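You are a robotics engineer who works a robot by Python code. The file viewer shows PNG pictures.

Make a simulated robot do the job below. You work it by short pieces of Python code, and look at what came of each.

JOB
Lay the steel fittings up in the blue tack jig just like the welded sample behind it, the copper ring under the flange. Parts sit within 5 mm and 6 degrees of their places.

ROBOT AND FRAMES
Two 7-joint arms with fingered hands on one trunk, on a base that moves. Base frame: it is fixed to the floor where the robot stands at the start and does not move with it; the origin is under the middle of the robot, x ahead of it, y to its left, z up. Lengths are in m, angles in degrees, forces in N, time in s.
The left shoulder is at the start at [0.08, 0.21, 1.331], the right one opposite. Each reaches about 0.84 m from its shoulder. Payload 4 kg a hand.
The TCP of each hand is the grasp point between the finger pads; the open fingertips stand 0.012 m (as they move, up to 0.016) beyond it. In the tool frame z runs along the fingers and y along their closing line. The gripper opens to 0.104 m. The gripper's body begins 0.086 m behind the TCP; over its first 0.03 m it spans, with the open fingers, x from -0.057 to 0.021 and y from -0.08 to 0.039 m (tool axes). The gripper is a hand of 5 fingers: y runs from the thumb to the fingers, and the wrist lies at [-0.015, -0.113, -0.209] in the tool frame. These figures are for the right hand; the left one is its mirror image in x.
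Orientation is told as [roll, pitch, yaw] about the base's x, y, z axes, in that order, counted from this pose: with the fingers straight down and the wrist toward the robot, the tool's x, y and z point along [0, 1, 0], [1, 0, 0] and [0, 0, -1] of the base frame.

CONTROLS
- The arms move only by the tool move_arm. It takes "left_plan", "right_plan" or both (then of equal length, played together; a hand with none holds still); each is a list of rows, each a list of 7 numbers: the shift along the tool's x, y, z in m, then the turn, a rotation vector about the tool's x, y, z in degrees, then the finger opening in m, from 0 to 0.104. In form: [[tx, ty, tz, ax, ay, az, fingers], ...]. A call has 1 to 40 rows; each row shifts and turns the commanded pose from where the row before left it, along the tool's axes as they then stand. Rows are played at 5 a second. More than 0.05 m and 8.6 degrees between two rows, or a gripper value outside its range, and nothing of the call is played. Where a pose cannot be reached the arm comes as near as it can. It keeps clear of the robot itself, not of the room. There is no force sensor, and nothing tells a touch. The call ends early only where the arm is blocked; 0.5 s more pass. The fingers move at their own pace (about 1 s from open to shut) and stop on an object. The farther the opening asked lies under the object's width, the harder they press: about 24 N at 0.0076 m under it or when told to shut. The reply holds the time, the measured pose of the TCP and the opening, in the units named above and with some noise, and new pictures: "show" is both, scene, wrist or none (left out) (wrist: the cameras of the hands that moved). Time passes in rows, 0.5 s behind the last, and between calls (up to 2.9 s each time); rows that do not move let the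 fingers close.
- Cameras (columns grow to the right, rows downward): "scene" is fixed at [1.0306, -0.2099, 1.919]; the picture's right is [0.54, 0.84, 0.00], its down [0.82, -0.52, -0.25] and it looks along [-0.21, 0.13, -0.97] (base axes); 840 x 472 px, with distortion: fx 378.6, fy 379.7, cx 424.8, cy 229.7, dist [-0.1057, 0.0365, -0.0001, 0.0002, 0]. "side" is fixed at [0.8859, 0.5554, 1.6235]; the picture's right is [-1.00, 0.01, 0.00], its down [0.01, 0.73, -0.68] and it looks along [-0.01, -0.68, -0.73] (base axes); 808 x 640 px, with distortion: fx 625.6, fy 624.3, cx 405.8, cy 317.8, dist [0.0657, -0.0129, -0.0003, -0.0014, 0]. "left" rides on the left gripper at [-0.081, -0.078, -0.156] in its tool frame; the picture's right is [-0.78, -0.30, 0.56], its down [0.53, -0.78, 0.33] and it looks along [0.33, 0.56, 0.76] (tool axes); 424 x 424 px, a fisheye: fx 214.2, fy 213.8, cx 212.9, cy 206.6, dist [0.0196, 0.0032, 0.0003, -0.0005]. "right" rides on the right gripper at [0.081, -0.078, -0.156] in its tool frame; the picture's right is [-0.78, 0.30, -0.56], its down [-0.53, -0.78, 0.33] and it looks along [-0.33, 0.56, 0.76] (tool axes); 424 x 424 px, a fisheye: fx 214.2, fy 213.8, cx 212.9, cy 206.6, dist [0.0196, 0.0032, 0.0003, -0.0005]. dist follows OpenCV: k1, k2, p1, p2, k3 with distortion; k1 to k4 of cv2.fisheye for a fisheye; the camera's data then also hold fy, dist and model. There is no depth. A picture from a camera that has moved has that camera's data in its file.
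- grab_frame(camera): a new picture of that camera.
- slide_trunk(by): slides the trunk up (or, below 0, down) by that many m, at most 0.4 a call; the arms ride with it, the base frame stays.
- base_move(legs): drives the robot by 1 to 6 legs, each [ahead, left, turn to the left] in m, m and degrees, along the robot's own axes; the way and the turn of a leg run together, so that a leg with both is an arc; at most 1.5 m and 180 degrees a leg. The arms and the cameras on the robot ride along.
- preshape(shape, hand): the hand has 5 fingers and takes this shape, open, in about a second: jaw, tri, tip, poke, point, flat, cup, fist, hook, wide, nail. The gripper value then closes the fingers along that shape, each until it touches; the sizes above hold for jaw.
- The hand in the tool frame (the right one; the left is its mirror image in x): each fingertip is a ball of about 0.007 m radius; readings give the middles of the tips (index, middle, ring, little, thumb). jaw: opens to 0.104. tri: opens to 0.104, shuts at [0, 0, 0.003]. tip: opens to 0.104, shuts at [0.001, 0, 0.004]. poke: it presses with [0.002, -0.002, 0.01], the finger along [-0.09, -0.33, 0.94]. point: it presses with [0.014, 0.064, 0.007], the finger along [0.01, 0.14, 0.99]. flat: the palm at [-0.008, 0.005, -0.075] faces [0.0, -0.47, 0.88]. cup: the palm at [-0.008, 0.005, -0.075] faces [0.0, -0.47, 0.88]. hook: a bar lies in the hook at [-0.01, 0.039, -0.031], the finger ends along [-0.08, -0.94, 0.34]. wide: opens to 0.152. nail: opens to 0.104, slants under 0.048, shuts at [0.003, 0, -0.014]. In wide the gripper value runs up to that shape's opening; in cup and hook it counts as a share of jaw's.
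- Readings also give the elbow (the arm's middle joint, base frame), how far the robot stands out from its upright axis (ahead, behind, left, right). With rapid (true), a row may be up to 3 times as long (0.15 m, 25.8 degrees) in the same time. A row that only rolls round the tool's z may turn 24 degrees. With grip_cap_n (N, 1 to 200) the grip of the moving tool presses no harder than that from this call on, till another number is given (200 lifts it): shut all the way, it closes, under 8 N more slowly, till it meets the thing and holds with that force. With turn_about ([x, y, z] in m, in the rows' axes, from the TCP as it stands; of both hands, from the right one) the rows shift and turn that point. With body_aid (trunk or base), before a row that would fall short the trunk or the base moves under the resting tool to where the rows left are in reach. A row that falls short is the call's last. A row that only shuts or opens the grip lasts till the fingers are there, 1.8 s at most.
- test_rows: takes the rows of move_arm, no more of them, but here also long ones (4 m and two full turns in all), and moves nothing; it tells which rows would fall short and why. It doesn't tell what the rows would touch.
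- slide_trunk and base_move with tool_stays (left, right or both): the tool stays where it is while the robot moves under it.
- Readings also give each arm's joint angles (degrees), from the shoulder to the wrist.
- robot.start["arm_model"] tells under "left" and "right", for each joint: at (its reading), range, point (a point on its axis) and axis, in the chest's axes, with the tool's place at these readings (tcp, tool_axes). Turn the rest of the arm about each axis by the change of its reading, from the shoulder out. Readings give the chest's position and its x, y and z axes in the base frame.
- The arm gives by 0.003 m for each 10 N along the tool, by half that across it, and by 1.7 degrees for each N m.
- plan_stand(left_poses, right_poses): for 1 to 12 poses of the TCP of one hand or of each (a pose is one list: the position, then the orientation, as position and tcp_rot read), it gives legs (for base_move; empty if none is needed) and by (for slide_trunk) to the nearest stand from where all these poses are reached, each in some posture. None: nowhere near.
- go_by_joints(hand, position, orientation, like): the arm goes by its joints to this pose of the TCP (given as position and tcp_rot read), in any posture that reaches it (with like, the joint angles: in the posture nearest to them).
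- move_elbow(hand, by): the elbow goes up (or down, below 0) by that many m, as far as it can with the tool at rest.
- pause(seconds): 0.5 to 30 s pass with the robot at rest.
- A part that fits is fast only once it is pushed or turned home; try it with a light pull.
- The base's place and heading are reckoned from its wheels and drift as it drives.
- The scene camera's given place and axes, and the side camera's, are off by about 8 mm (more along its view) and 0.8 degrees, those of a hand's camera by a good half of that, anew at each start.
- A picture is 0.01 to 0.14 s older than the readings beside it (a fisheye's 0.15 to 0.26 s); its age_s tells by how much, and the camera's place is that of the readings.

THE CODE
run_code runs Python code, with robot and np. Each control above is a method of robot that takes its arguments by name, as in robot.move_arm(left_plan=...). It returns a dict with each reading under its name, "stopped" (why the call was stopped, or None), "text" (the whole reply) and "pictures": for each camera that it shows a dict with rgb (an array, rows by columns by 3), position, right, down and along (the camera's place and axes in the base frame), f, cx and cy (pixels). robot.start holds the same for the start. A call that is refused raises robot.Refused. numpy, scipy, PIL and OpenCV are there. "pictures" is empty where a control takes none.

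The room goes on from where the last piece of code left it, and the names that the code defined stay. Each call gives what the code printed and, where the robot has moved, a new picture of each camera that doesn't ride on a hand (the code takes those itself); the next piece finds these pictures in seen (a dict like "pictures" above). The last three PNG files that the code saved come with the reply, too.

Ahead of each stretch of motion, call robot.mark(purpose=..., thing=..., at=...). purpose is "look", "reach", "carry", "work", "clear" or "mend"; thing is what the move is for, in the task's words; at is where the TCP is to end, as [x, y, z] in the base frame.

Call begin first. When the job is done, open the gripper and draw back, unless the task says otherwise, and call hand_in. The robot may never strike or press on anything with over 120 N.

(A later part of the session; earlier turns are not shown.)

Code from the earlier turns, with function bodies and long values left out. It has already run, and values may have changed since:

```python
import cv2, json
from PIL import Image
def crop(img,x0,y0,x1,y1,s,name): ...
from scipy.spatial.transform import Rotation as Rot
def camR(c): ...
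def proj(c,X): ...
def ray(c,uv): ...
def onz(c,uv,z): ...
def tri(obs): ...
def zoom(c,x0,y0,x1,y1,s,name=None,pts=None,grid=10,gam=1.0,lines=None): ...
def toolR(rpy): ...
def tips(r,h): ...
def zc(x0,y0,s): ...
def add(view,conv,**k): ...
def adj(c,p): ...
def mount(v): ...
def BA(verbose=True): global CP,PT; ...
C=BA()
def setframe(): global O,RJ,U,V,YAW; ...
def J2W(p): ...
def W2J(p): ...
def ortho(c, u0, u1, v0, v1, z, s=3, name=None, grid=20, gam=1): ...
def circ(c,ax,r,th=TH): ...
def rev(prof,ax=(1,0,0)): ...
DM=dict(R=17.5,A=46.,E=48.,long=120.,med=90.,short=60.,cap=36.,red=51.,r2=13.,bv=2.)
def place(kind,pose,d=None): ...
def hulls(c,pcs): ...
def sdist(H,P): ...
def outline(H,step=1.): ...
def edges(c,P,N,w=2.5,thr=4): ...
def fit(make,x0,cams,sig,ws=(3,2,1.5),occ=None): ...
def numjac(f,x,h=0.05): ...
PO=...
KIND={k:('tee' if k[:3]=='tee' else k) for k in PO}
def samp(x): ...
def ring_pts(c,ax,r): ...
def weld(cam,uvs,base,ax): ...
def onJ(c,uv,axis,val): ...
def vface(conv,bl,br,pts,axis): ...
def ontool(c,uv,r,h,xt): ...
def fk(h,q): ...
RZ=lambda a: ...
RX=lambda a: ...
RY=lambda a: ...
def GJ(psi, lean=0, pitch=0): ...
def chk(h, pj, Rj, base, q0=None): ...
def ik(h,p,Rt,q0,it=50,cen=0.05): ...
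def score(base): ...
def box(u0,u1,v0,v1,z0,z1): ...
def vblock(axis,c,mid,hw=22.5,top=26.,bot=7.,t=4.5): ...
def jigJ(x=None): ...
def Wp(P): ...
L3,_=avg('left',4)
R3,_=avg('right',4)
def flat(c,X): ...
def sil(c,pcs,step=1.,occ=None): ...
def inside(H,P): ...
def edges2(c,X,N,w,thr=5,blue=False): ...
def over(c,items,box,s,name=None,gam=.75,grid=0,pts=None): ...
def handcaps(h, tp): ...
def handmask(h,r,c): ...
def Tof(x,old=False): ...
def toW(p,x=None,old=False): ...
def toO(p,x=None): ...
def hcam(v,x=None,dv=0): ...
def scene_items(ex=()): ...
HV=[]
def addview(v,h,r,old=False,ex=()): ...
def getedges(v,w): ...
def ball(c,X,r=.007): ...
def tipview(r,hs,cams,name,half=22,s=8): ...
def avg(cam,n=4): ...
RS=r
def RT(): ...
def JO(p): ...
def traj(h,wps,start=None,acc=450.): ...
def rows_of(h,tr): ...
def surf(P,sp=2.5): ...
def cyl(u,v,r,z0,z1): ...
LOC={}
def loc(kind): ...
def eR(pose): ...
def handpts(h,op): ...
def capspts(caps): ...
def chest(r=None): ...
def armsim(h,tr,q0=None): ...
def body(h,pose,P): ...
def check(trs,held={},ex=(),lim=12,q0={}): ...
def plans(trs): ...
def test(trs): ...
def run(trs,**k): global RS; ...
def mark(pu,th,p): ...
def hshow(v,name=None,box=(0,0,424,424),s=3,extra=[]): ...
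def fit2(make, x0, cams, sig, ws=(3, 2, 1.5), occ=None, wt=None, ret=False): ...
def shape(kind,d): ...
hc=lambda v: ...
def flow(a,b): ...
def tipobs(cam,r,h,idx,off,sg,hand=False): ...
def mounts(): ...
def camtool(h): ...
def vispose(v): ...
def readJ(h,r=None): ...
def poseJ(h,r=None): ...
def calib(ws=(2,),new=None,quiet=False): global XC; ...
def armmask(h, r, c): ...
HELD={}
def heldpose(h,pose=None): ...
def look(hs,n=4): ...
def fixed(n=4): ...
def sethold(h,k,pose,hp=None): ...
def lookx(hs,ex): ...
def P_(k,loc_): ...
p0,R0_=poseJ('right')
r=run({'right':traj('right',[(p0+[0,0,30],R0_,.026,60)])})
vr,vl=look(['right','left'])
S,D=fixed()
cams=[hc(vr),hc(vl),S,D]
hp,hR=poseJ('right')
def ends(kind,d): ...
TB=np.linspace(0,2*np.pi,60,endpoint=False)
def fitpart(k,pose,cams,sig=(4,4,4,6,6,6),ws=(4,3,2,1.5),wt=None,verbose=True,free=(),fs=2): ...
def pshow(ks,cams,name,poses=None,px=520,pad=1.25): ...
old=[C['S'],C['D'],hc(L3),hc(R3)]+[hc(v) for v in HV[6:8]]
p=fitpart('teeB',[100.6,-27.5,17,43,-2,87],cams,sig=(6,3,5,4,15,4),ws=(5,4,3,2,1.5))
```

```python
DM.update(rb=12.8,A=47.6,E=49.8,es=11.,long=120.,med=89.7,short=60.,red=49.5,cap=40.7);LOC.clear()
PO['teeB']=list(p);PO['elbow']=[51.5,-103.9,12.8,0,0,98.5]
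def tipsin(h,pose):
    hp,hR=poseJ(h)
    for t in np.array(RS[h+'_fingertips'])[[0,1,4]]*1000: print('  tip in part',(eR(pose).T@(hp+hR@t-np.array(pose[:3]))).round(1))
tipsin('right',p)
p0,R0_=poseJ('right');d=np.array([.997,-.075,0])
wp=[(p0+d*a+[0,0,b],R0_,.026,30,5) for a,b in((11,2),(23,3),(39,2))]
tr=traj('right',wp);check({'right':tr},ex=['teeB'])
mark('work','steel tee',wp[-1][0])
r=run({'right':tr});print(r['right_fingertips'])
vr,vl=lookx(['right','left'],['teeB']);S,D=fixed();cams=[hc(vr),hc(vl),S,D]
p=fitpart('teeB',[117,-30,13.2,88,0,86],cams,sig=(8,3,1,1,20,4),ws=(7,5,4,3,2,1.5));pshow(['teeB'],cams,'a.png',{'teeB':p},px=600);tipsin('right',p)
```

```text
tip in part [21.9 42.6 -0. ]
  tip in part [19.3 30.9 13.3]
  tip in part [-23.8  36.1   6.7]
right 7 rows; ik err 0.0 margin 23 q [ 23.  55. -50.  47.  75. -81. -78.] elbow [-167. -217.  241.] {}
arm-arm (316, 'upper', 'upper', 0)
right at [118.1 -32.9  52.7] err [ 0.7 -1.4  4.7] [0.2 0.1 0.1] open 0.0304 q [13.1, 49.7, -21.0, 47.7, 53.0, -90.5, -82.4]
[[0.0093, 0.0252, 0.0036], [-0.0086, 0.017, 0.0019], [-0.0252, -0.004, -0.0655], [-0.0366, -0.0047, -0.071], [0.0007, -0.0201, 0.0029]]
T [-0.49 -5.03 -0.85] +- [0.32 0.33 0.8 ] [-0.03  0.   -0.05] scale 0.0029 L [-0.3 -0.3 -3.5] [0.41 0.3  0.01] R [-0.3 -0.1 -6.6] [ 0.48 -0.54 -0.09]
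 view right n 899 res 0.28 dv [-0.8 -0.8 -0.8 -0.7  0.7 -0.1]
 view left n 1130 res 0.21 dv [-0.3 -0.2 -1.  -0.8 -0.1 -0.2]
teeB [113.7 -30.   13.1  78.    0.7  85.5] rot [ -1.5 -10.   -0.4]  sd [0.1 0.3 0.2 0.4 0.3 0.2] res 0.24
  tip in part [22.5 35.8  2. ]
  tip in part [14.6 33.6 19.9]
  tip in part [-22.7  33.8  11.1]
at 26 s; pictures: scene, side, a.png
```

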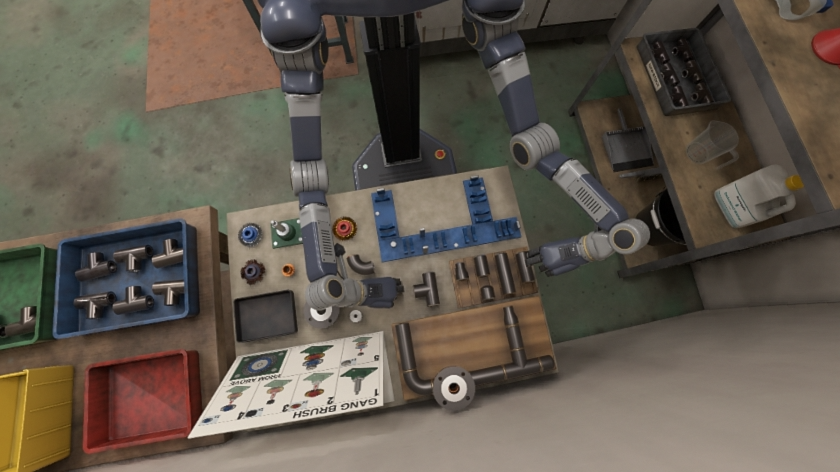

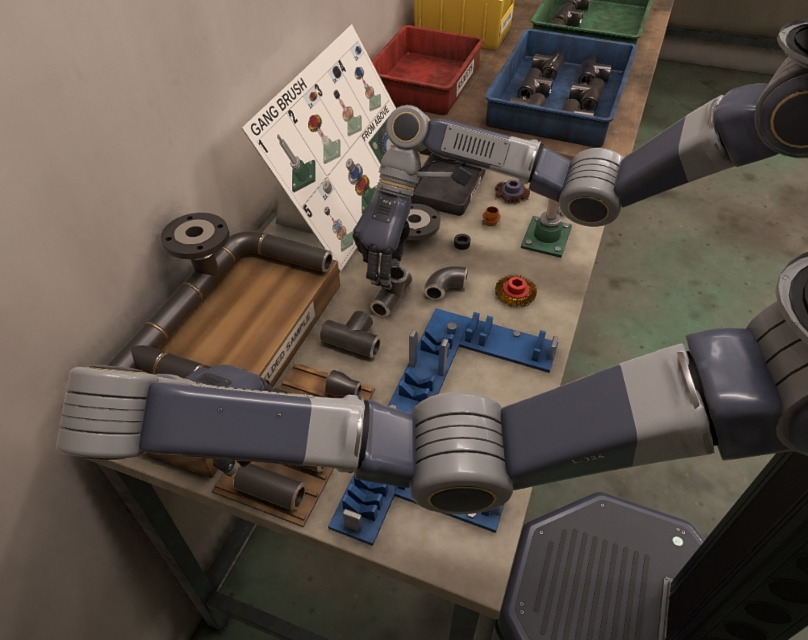

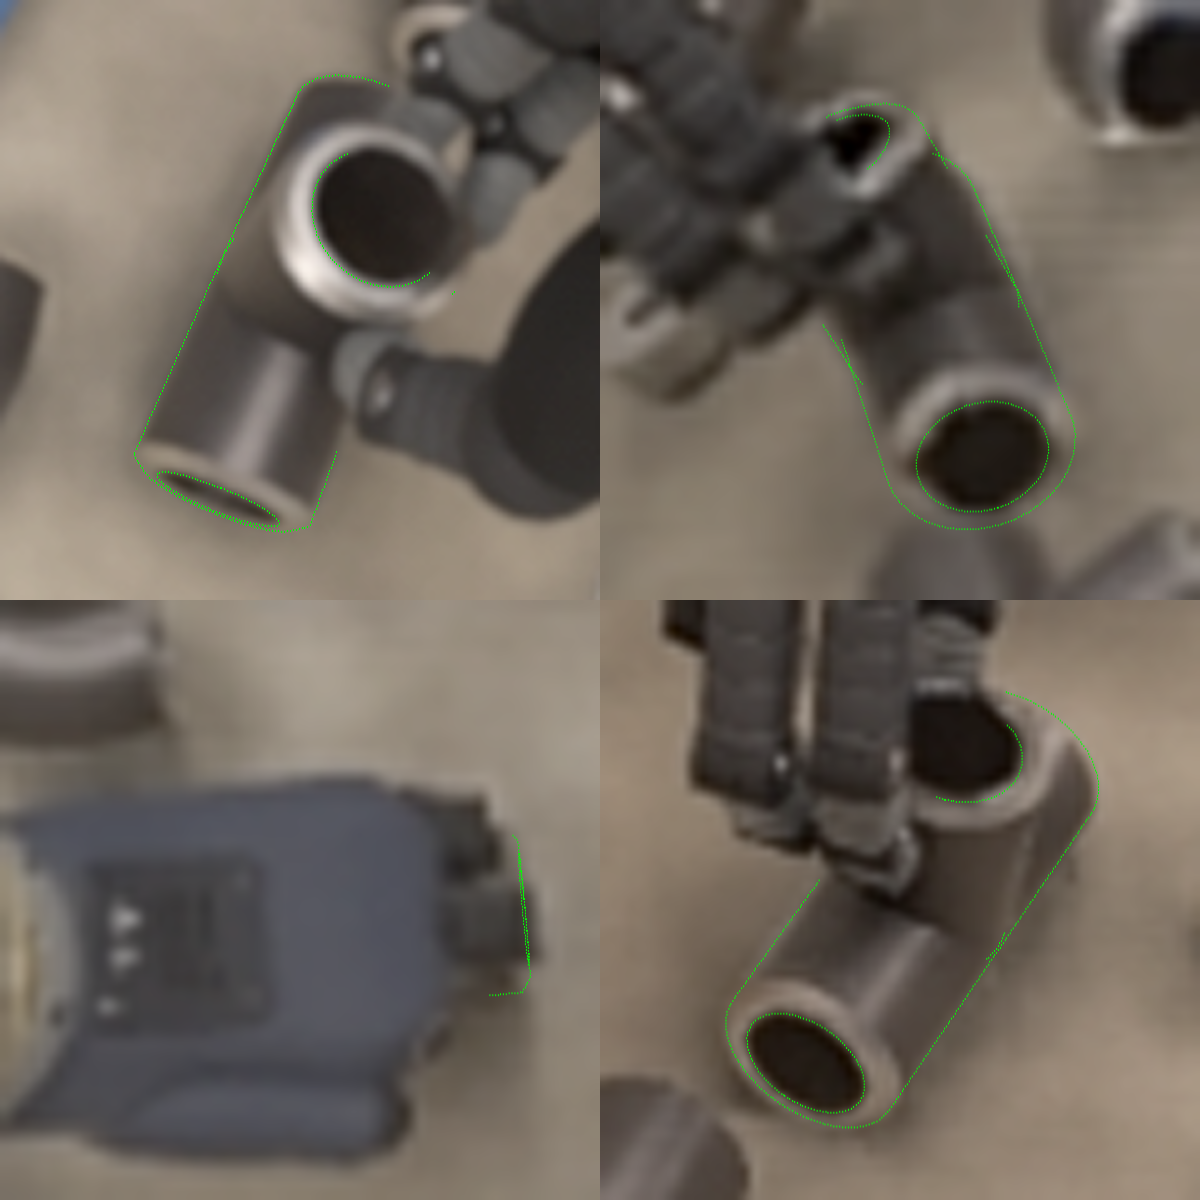

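```python
PO['teeB']=list(p);sethold('right','teeB',p)
def tcp_for(h,pose):
    k,gp,gR=HELD[h];R=eR(pose)@gR.T;return np.array(pose[:3])-R@gp,R
a=tcp_for('right',[115.6,-30.1,16,84,0.3,85.5]);b=tcp_for('right',[117.5,-30.3,25,90,0,85.5])
tr=traj('right',[a+(.026,45,10),b+(.026,45)]);check({'right':tr},held=HELD)
mark('carry','steel tee',tcp_for('right',[0,98,33.5,90,0,90])[0])
r=run({'right':tr});print(r['right_fingertips'])
vr,vl=look(['right','left']);S,D=fixed();cams=[hc(vr),hc(vl),S,D]
p=fitpart('teeB',heldpose('right'),cams,sig=(5,3,5,5,10,4),ws=(6,4,3,2,1.5));pshow(['teeB'],cams,'a.png',{'teeB':p},px=600);tipsin('right',p);print(poseJ('right')[0])
```

```text
right 8 rows; ik err 0.0 margin 15 q [ 11.  67. -42.  17.  78. -90. -85.] elbow [-118. -172.  294.] {}
arm-arm (316, 'upper', 'upper', 0)
right at [129.1 -33.9  58.5] err [-0.3  0.  -3.3] [-0.3 -0.1  0. ] open 0.0245 q [7.9, 64.6, -19.2, 19.4, 55.8, -92.5, -85.6]
[[0.0085, 0.0201, 0.0042], [-0.0089, 0.0199, 0.0041], [-0.0248, -0.0065, -0.0547], [-0.0365, -0.0084, -0.0617], [-0.0004, -0.0211, 0.0034]]
T [-0.49 -4.98 -0.86] +- [0.31 0.31 0.79] [-0.04  0.   -0.05] scale 0.0029 L [-0.4 -0.2 -3.5] [0.4  0.29 0.01] R [-0.3 -0.2 -6.6] [ 0.49 -0.54 -0.1 ]
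 view right n 1085 res 0.27 dv [-0.3  0.3 -0.2  0.4  0.  -0. ]
 view left n 1124 res 0.2 dv [-0.4 -0.2 -0.8 -0.7  0.  -0.2]
teeB [118.4 -27.5  22.   93.8  -2.3  90.5] rot [2.7 3.8 5. ]  sd [0.2 0.7 0.7 1.3 3.7 0.4] res 0.23
  tip in part [16.6 33.1  0.9]
  tip in part [15.  30.7 18.1]
  tip in part [-25.2  33.4   6.8]
[129.230772   -32.96161386  57.5828169 ]
at 28 s; pictures: scene, side, a.png
```

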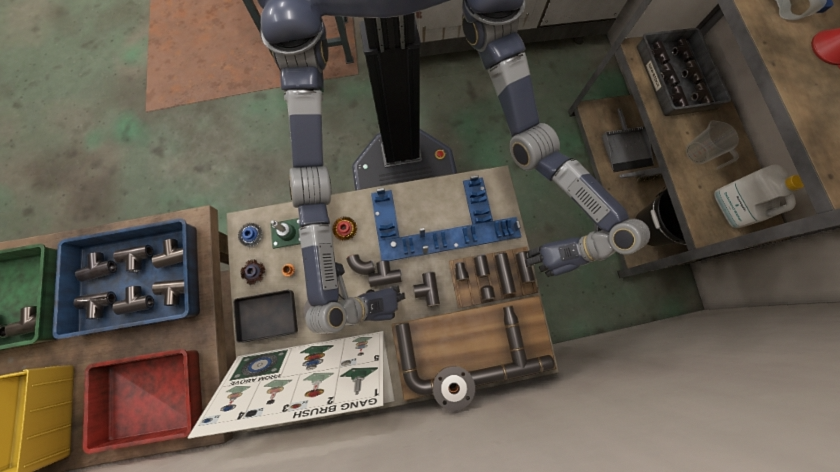

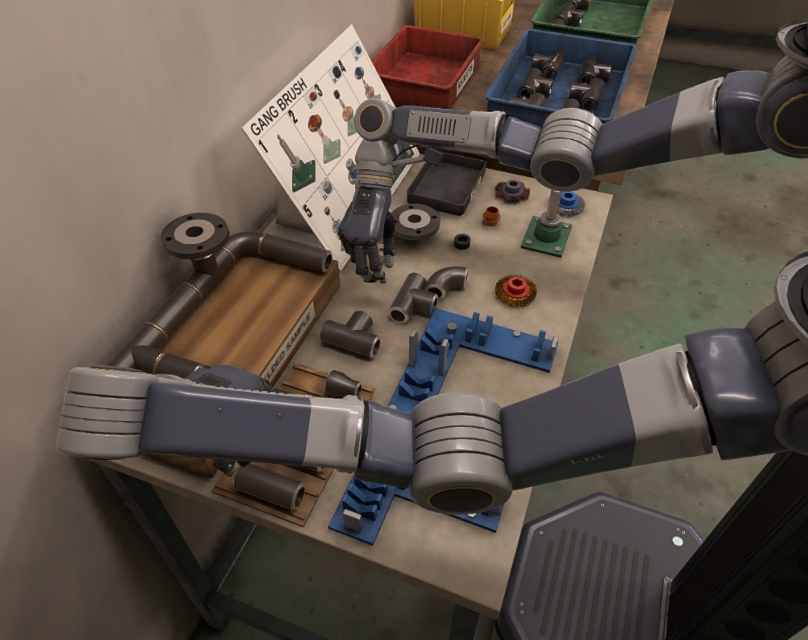

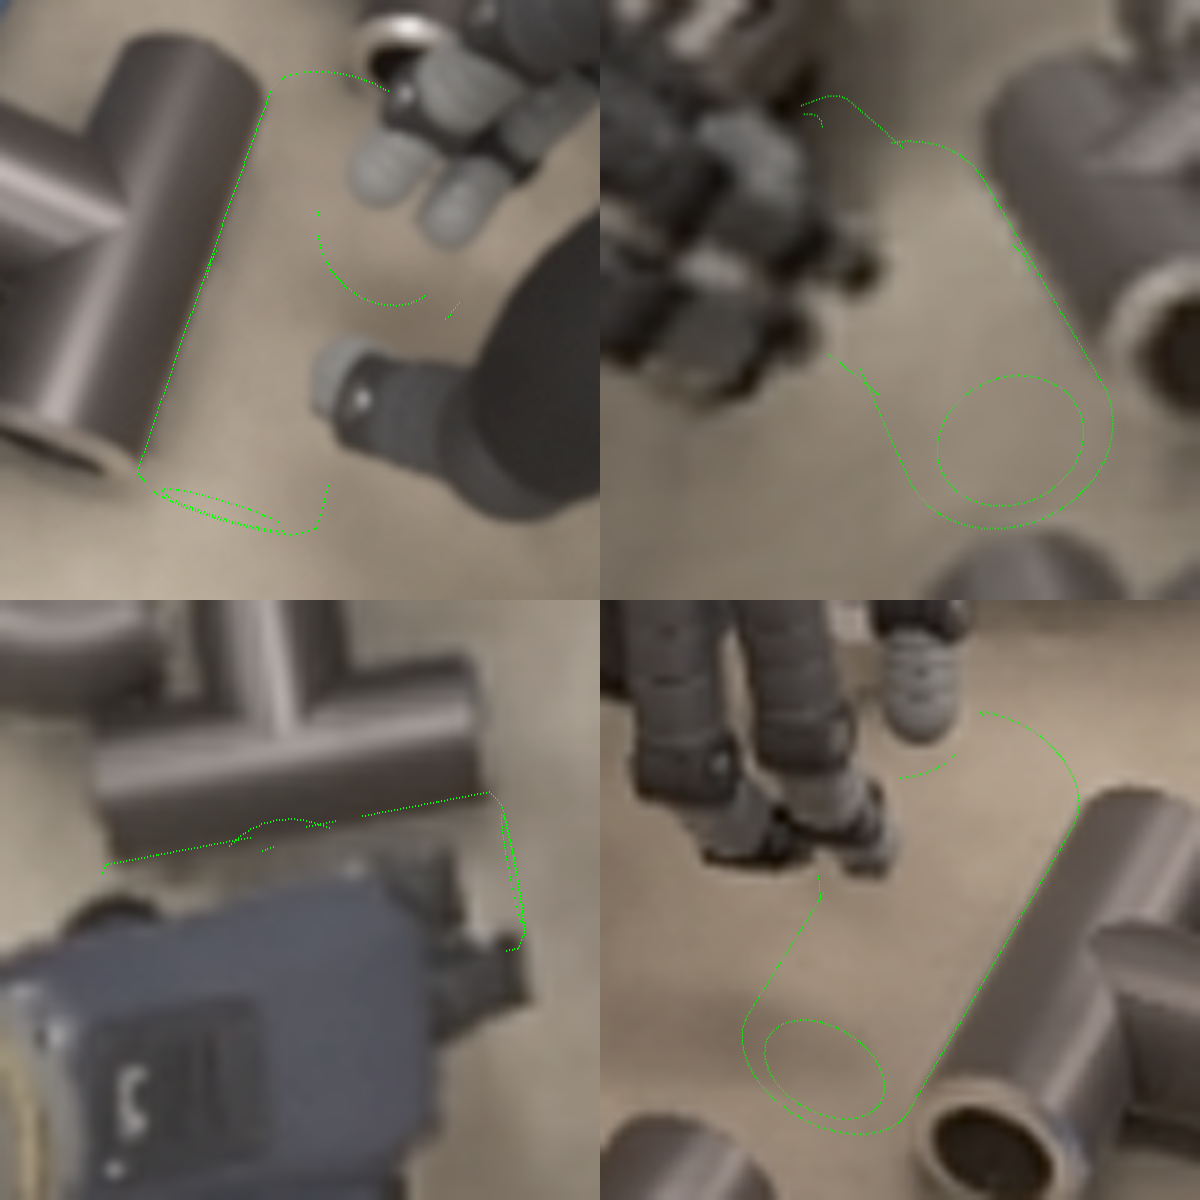

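```python
HELD.clear();HV[:]=[v for v in HV if v is not vr and v is not vl]
PO['teeB']=[80,-30,13.1,0,0,90]
vr,vl=lookx(['right','left'],['teeB','elbow']);S,D=fixed();cams=[hc(vr),hc(vl),S,D]
PO['teeB']=list(fitpart('teeB',PO['teeB'],cams,sig=(8,4,1,1,5,5),ws=(7,5,4,3,2,1.5)))
PO['elbow']=list(fitpart('elbow',PO['elbow'],cams,sig=(4,4,.5,.5,.5,5),ws=(5,4,3,2,1.5)))
pshow(['teeB','elbow'],cams,'a.png',px=700)
```

```text
T [-0.5  -4.97 -0.84] +- [0.31 0.31 0.79] [-0.03  0.   -0.05] scale 0.0029 L [-0.3 -0.2 -3.6] [0.4  0.3  0.01] R [-0.3 -0.2 -6.6] [ 0.49 -0.54 -0.1 ]
 view right n 896 res 0.24 dv [-0.3  0.4 -0.3  0.3  0.  -0. ]
 view left n 1024 res 0.19 dv [-0.4 -0.1 -0.8 -0.7  0.1 -0.2]
teeB [ 82.4 -27.9  11.7   0.6  -0.4  89.9] rot [ 0.4  0.6 -0.1]  sd [0.1 0.2 0.2 0.4 0.8 0.2] res 0.13
elbow [  51.6 -103.4   12.5   -0.2   -0.2  100. ] rot [ 0.2 -0.2  1.5]  sd [0.3 0.3 0.3 0.4 0.4 0.4] res 0.22
at 28 s; pictures: a.png
```

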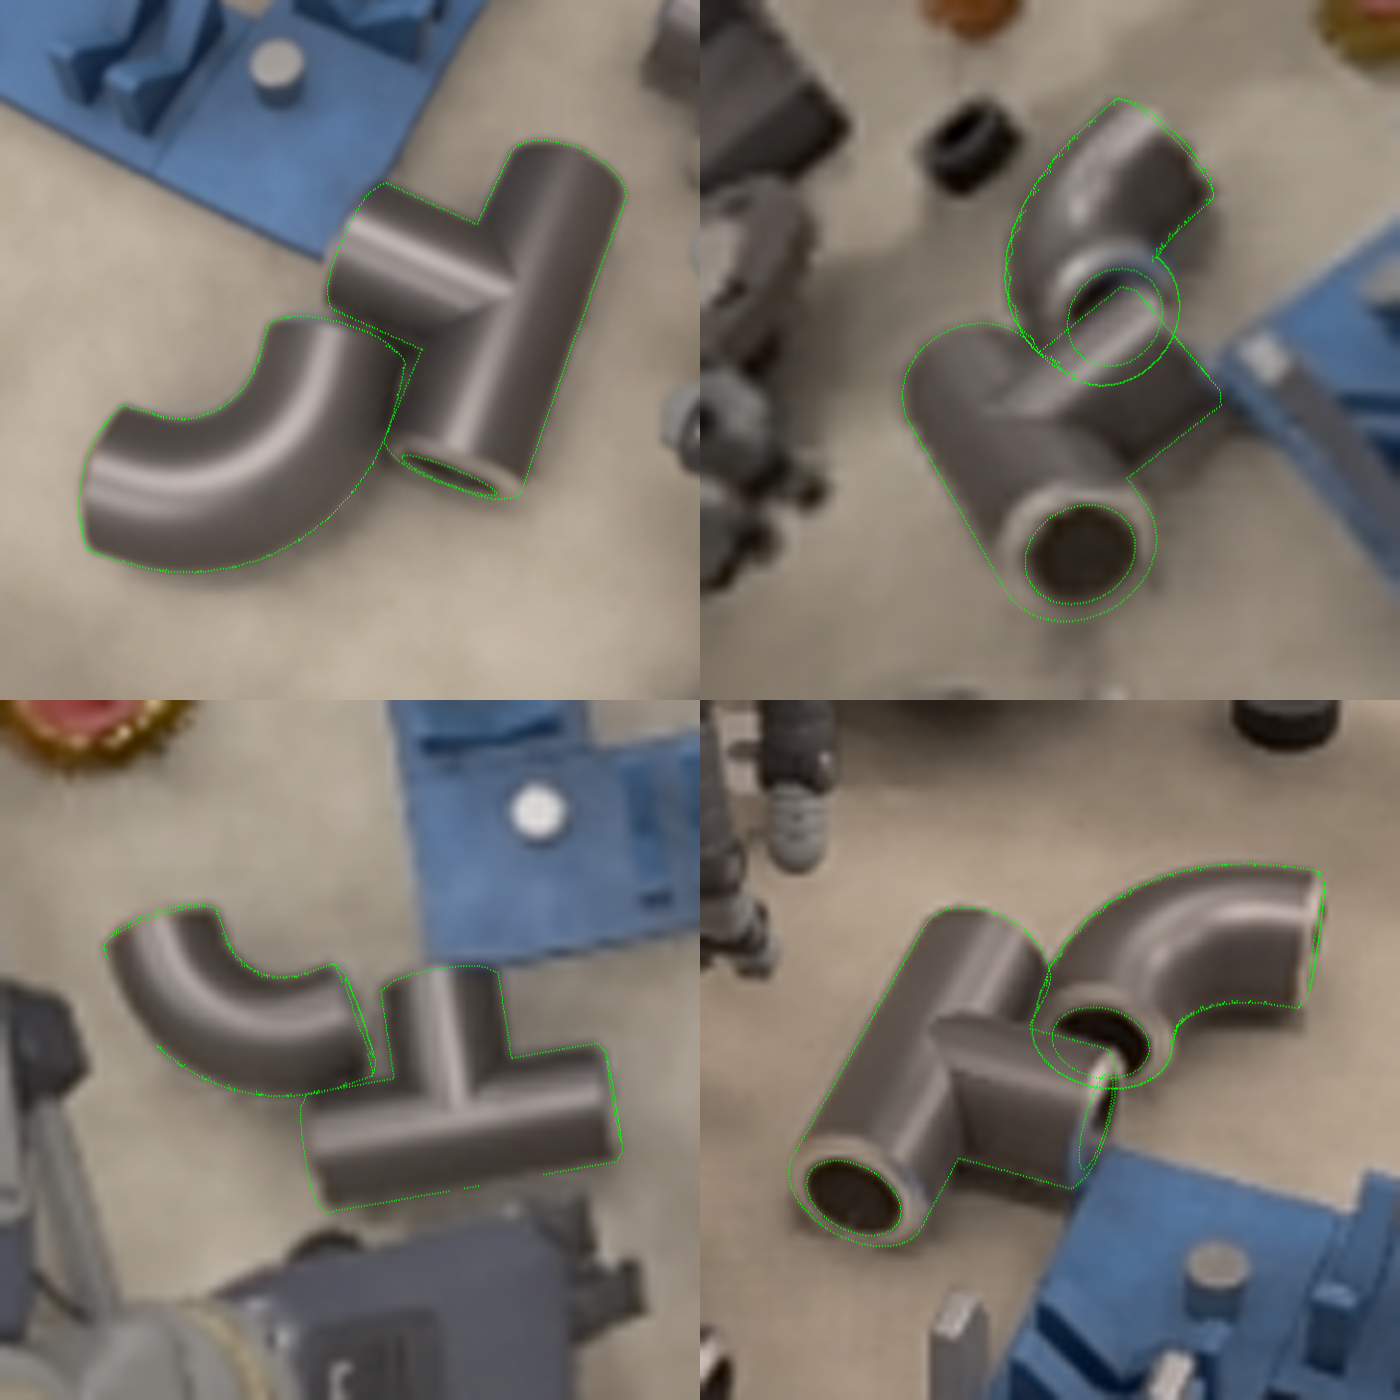

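```python
PO['teeB'][2:5]=[12.2,0,0]
g=P_('teeB',(0.6,2,0));g[2]=25.5;psi=PO['teeB'][5];print(g)
tr=traj('right',[(g+[8,0,36],GJ(psi),.104,150,15),(g+[0,0,19],GJ(psi),.104,70)],start=poseJ('right')+(.03,))
check({'right':tr})
check({'right':traj('right',[(g,GJ(psi),.104,50)],start=tr[-1])})
mark('mend','steel tee',g)
r=run({'right':tr});print(r['right_fingertips'])
vr,vl=look(['right','left']);S,D=fixed();cams=[hc(vr),hc(vl),S,D]
p=fitpart('teeB',PO['teeB'],cams,sig=(3,3,2,.5,.5,3),ws=(3,2,1.5));pshow(['teeB'],cams,'a.png',{'teeB':p},px=600,pad=1.5);tipsin('right',p)
```

```text
[ 80.39545546 -27.30668272  25.5       ]
right 5 rows; ik err 0.0 margin 16 q [ 25.  48. -45.  57.  68. -87. -78.] elbow [-194. -212.  213.] {'teeB': (7.8, 'th1', 5)}
arm-arm (304, 'mid3', 'mid3', 3)
right 3 rows; ik err 0.0 margin 22 q [ 22.  46. -40.  55.  64. -87. -81.] elbow [-198. -198.  203.] {'teeB': (0.2, 'th1', 3), 'elbow': (10.2, 'th1', 3)}
arm-arm (308, 'idx2', 'mid3', 0)
right at [ 78.2 -28.3  44. ] err [-2.2 -1.  -0.5] [-0.1  0.3 -0.2] open 0.0984 q [15.0, 42.7, -21.5, 58.3, 51.7, -94.8, -81.8]
[[0.0086, 0.057, 0.0036], [-0.0099, 0.0588, 0.0042], [-0.0248, -0.0065, -0.0547], [-0.0365, -0.0084, -0.0617], [-0.0001, -0.0587, 0.0019]]
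T [-0.46 -5.05 -0.97] +- [0.3  0.3  0.78] [-0.02 -0.01 -0.05] scale 0.003 L [-0.3 -0.2 -3.6] [0.4  0.31 0.02] R [-0.3 -0.2 -6.6] [ 0.47 -0.55 -0.07]
 view right n 1071 res 0.35 dv [ 0.5 -1.4 -1.1 -1.2 -0.3  0.1]
 view left n 1105 res 0.2 dv [-0.4 -0.1 -0.8 -0.6 -0.  -0.1]
teeB [ 81.9 -28.8  10.9  -0.   -0.2  88.9] rot [ 0.2 -0.  -1. ]  sd [0.2 0.2 0.3 0.4 0.4 0.4] res 0.24
  tip in part [57.  13.3 29.2]
  tip in part [59.1 -5.2 28.5]
  tip in part [-58.5   2.8  31.3]
at 30 s; pictures: scene, side, a.png
```

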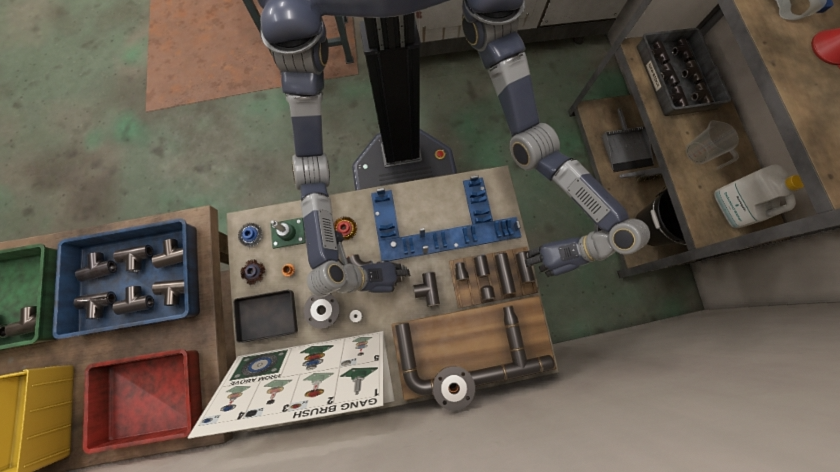

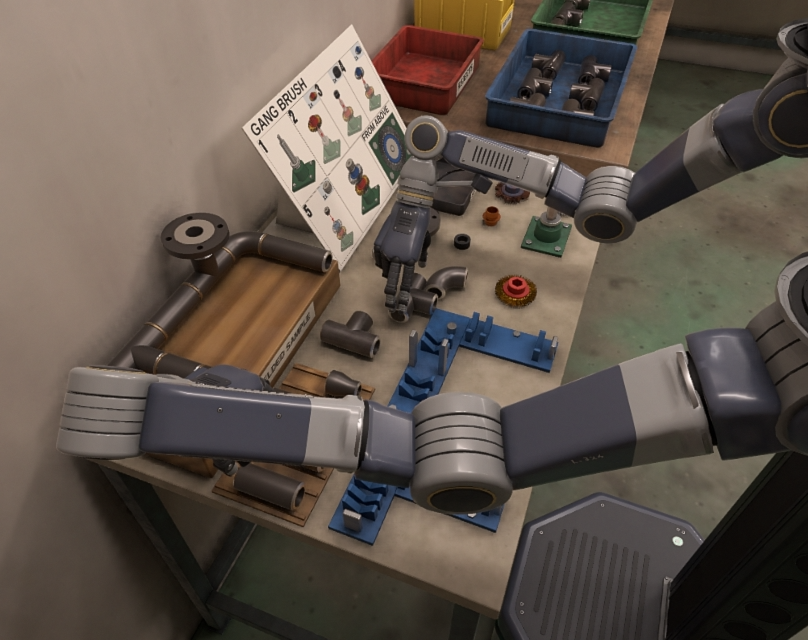

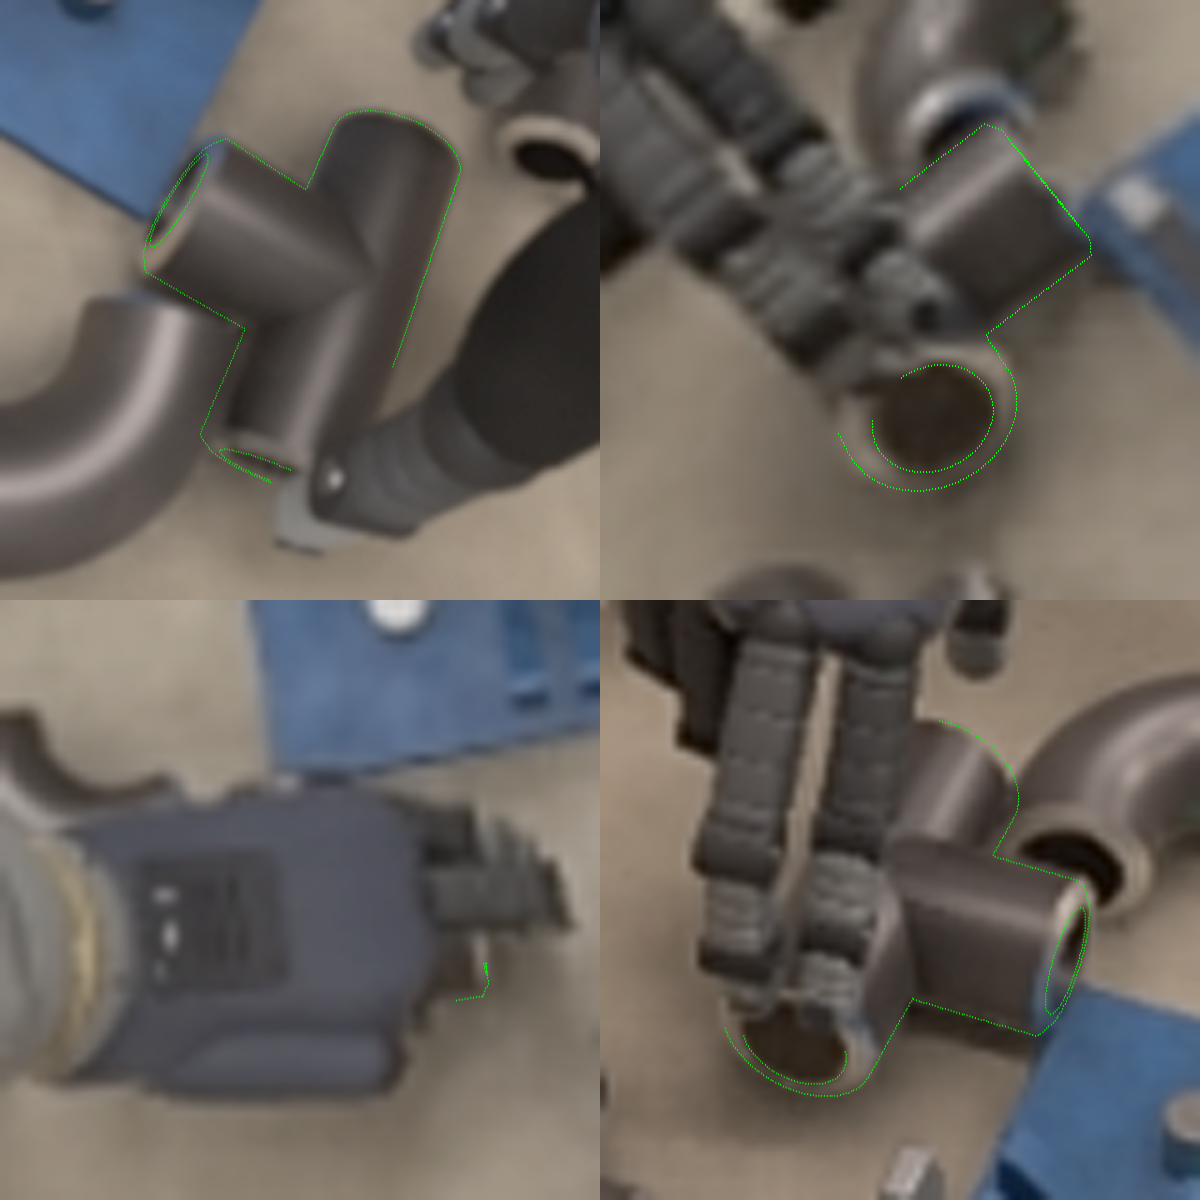

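```python
p0,R0_=poseJ('right');g=p0+[2,-.3,-19.5]
tr=traj('right',[(g,GJ(89.5),.104,50)]);tr+=[tr[-1][:2]+(.080,)]*2
mark('reach','steel tee',g)
r=run({'right':tr});print(r['right_fingertips'])
vr,vl=look(['right','left']);S,D=fixed();cams=[hc(vr),hc(vl),S,D]
p=fitpart('teeB',PO['teeB'],cams,sig=(3,3,2,3,5,3),ws=(3,2,1.5));pshow(['teeB'],cams,'a.png',{'teeB':p},px=600,pad=1.5);tipsin('right',p)
```

```text
right at [ 81.5 -28.6  24.2] err [ 1.4  0.4 -0.2] [-0.1  0.1  0.4] open 0.0885 q [14.5, 42.3, -21.7, 55.2, 51.2, -92.0, -84.3]
[[0.0083, 0.0531, 0.0039], [-0.0079, 0.0515, 0.004], [-0.0251, -0.0052, -0.0654], [-0.037, -0.0059, -0.0702], [0.0005, -0.052, 0.0034]]
T [-0.47 -5.08 -1.05] +- [0.29 0.29 0.78] [-0.01 -0.01 -0.05] scale 0.0031 L [-0.2 -0.2 -3.6] [0.4  0.31 0.02] R [-0.3 -0.2 -6.6] [ 0.47 -0.56 -0.06]
 view right n 1193 res 0.29 dv [ 0.5 -0.5 -0.2 -0.2 -0.2  0.3]
 view left n 1100 res 0.21 dv [-0.3 -0.1 -0.7 -0.6 -0.  -0.2]
teeB [ 81.6 -27.6  11.6  -0.3   0.2  88.2] rot [-0.2 -0.3 -1.7]  sd [0.3 0.3 0.6 1.2 1.1 0.4] res 0.21
  tip in part [52.   9.5  8.4]
  tip in part [50.8 -6.7  8.1]
  tip in part [-52.9  -1.2   8.6]
at 33 s; pictures: scene, side, a.png
```

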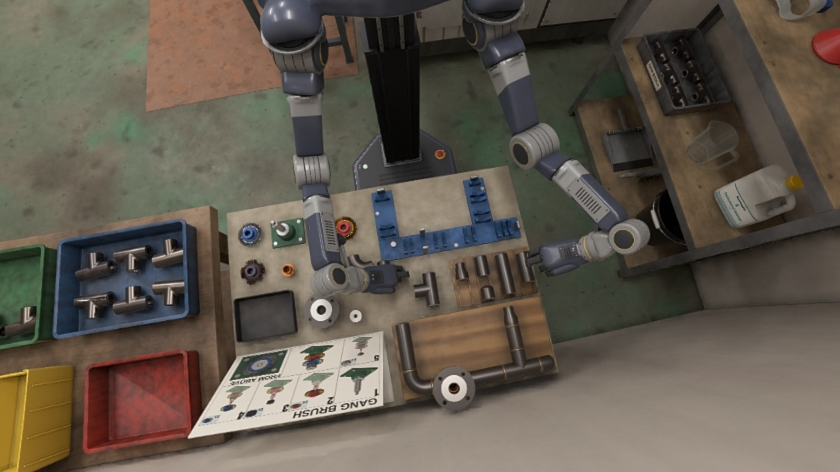

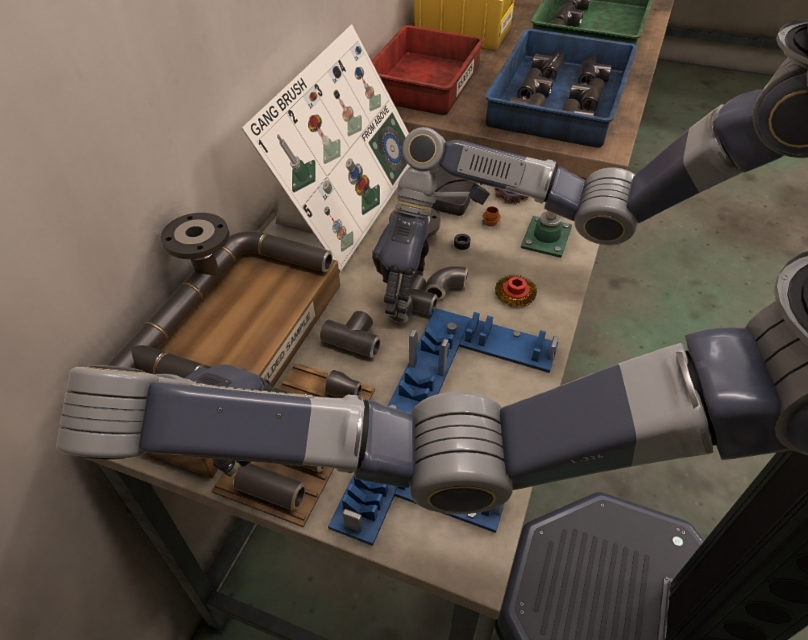

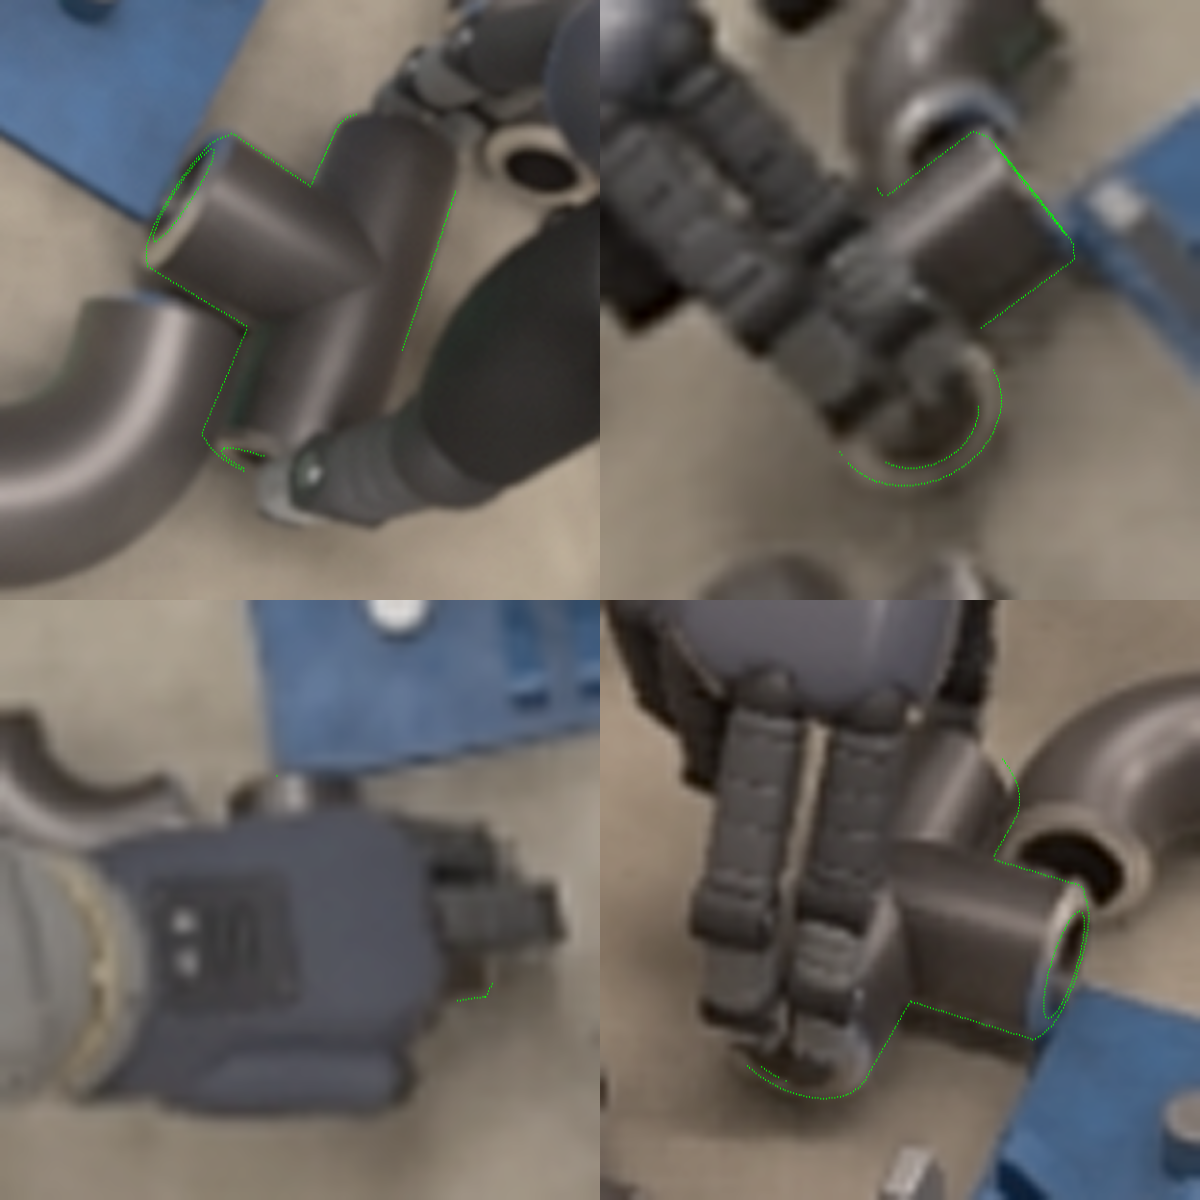

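```python
p0,R0_=poseJ('right');sethold('right','teeB',[81.8,-27.8,11.9,0,0,88.6])
mark('carry','steel tee',(0,285,46))
r=run({'right':traj('right',[(p0+[5,3,25],R0_,.080,50)])});print(r['right_fingertips'])
vr,vl=look(['right','left']);S,D=fixed();cams=[hc(vr),hc(vl),S,D]
p=fitpart('teeB',heldpose('right'),cams,sig=(4,3,5,5,12,4),ws=(6,4,3,2,1.5));pshow(['teeB'],cams,'a.png',{'teeB':p},px=600,pad=1.5);tipsin('right',p);print(poseJ('right')[0],heldpose('right').round(1))
```

```text
right at [ 87.9 -25.2  50.3] err [1.  0.2 1.6] [ 0.  -0.2 -0.1] open 0.0877 q [14.0, 44.3, -21.2, 57.0, 51.7, -94.4, -81.6]
[[0.0083, 0.0531, 0.0039], [-0.008, 0.0499, 0.0038], [-0.0249, -0.0041, -0.0657], [-0.0366, -0.0047, -0.0702], [0.0005, -0.052, 0.0034]]
T [-0.52 -5.12 -1.17] +- [0.29 0.29 0.77] [-0.01 -0.01 -0.05] scale 0.0033 L [-0.2 -0.2 -3.7] [0.4  0.31 0.02] R [-0.3 -0.1 -6.6] [ 0.47 -0.55 -0.07]
 view right n 1054 res 0.27 dv [ 1.2 -0.4  0.3  0.4 -0.4 -0.6]
 view left n 1071 res 0.19 dv [-0.3 -0.1 -0.7 -0.7 -0.  -0.2]
teeB [ 90.3 -22.9  38.1  -7.1  -1.4  90.1] rot [ 1.3 -6.9  1.4]  sd [0.2 0.2 0.6 1.  1.3 0.3] res 0.19
  tip in part [51.4 10.   8.1]
  tip in part [48.1 -6.2  6.4]
  tip in part [-53.7   2.4  10.6]
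[ 87.36599619 -24.86704914  50.28945366] [ 87.4 -24.2  38.5  -0.2  -0.   88.5]
at 35 s; pictures: scene, side, a.png
```

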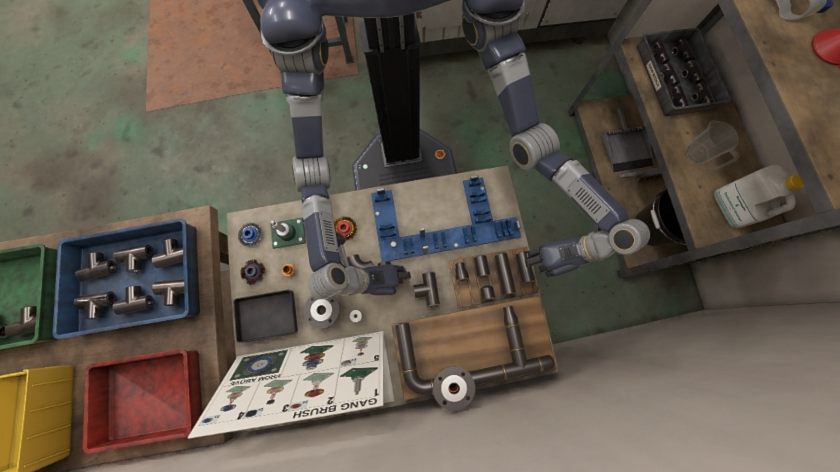

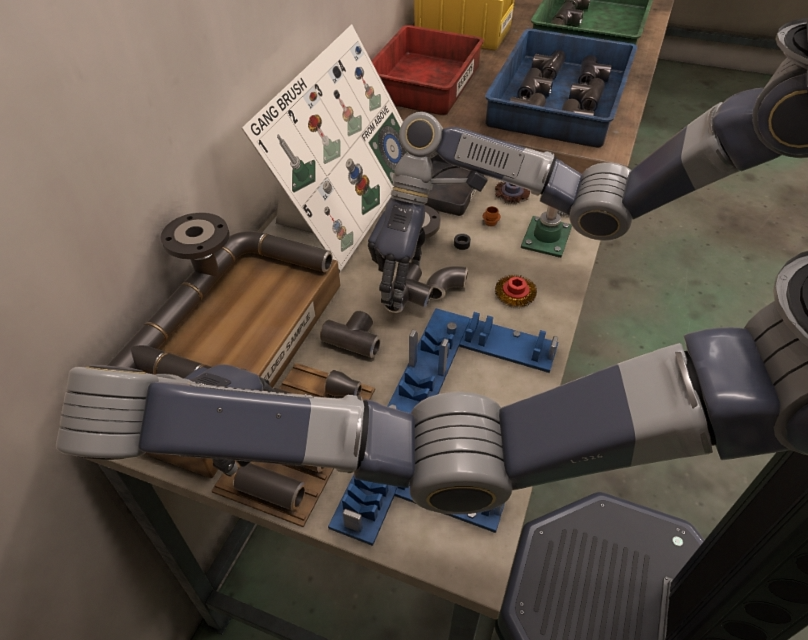

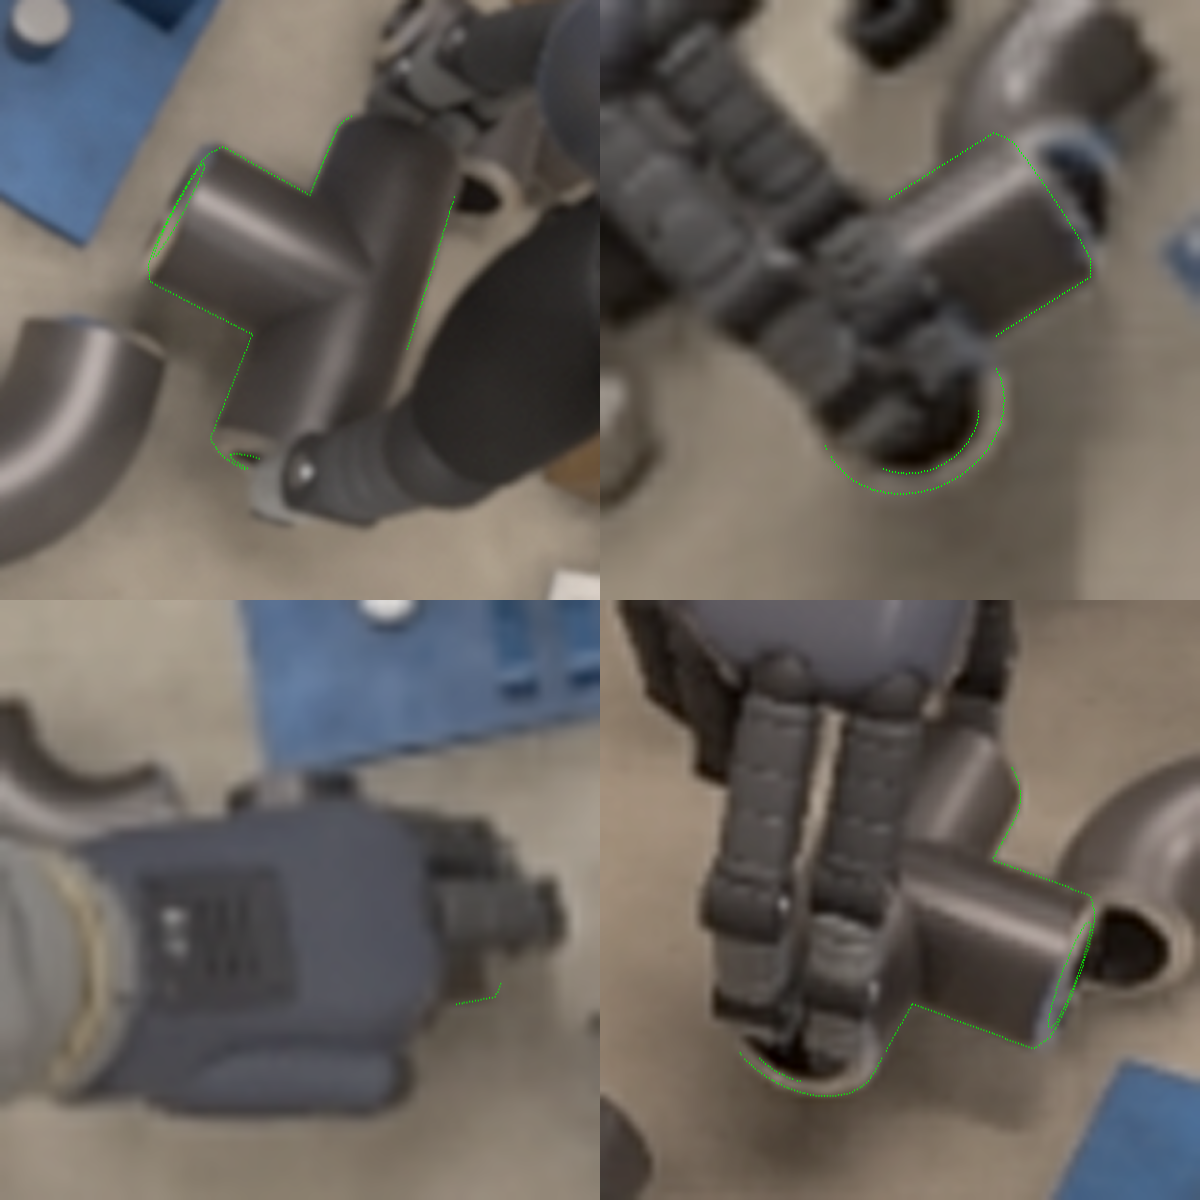

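```python
sethold('right','teeB',p)
ZA=33.5
TG=dict(teeB=[0.3,285.4,ZA,0,0,90],med=[0.3,191.6,ZA,0,0,90],teeA=[0.3,98.0,ZA,90,0,90],cap=[0.3,355.0,ZA,0,0,90],elbow=[0.3,0,ZA,0,0,90],long=[-110.5,0,ZA,0,0,0],short=[-78.9,285.4,ZA,0,0,0],red=[-135.8,285.4,ZA,0,0,180])
def at(k,d=(0,0,0),dr=(0,0,0)): return np.array(TG[k],float)+np.r_[d,dr]
H=lambda h,pose,op,v,b=60:tcp_for(h,pose)+(op,v,b)
wp=[H('right',[92,5,76,-5,-1,90],.08,110,30),H('right',[84,185,76,-2,0,90],.08,150),H('right',at('teeB',(0,0,36)),.08,130,30),H('right',at('teeB',(0,0,11)),.08,60)]
tr=traj('right',wp);check({'right':tr},held=HELD);test({'right':tr})
```

```text
right 17 rows; ik err 0.0 margin 22 q [-13.  59. -59.  48.  75. -65. -42.] elbow [-133.  -71.  258.] {'held-jig': (8.0, 17)}
arm-arm (52, 'idx2', 'palm2', 15)
every row is in reach
right fingertips at the last pose, as now bent (base frame): [[0.917, 0.15, 0.881], [0.931, 0.141, 0.879], [0.934, 0.083, 0.948], [0.945, 0.077, 0.95], [0.884, 0.05, 0.883]]
at 35 s; pictures: scene, side
```

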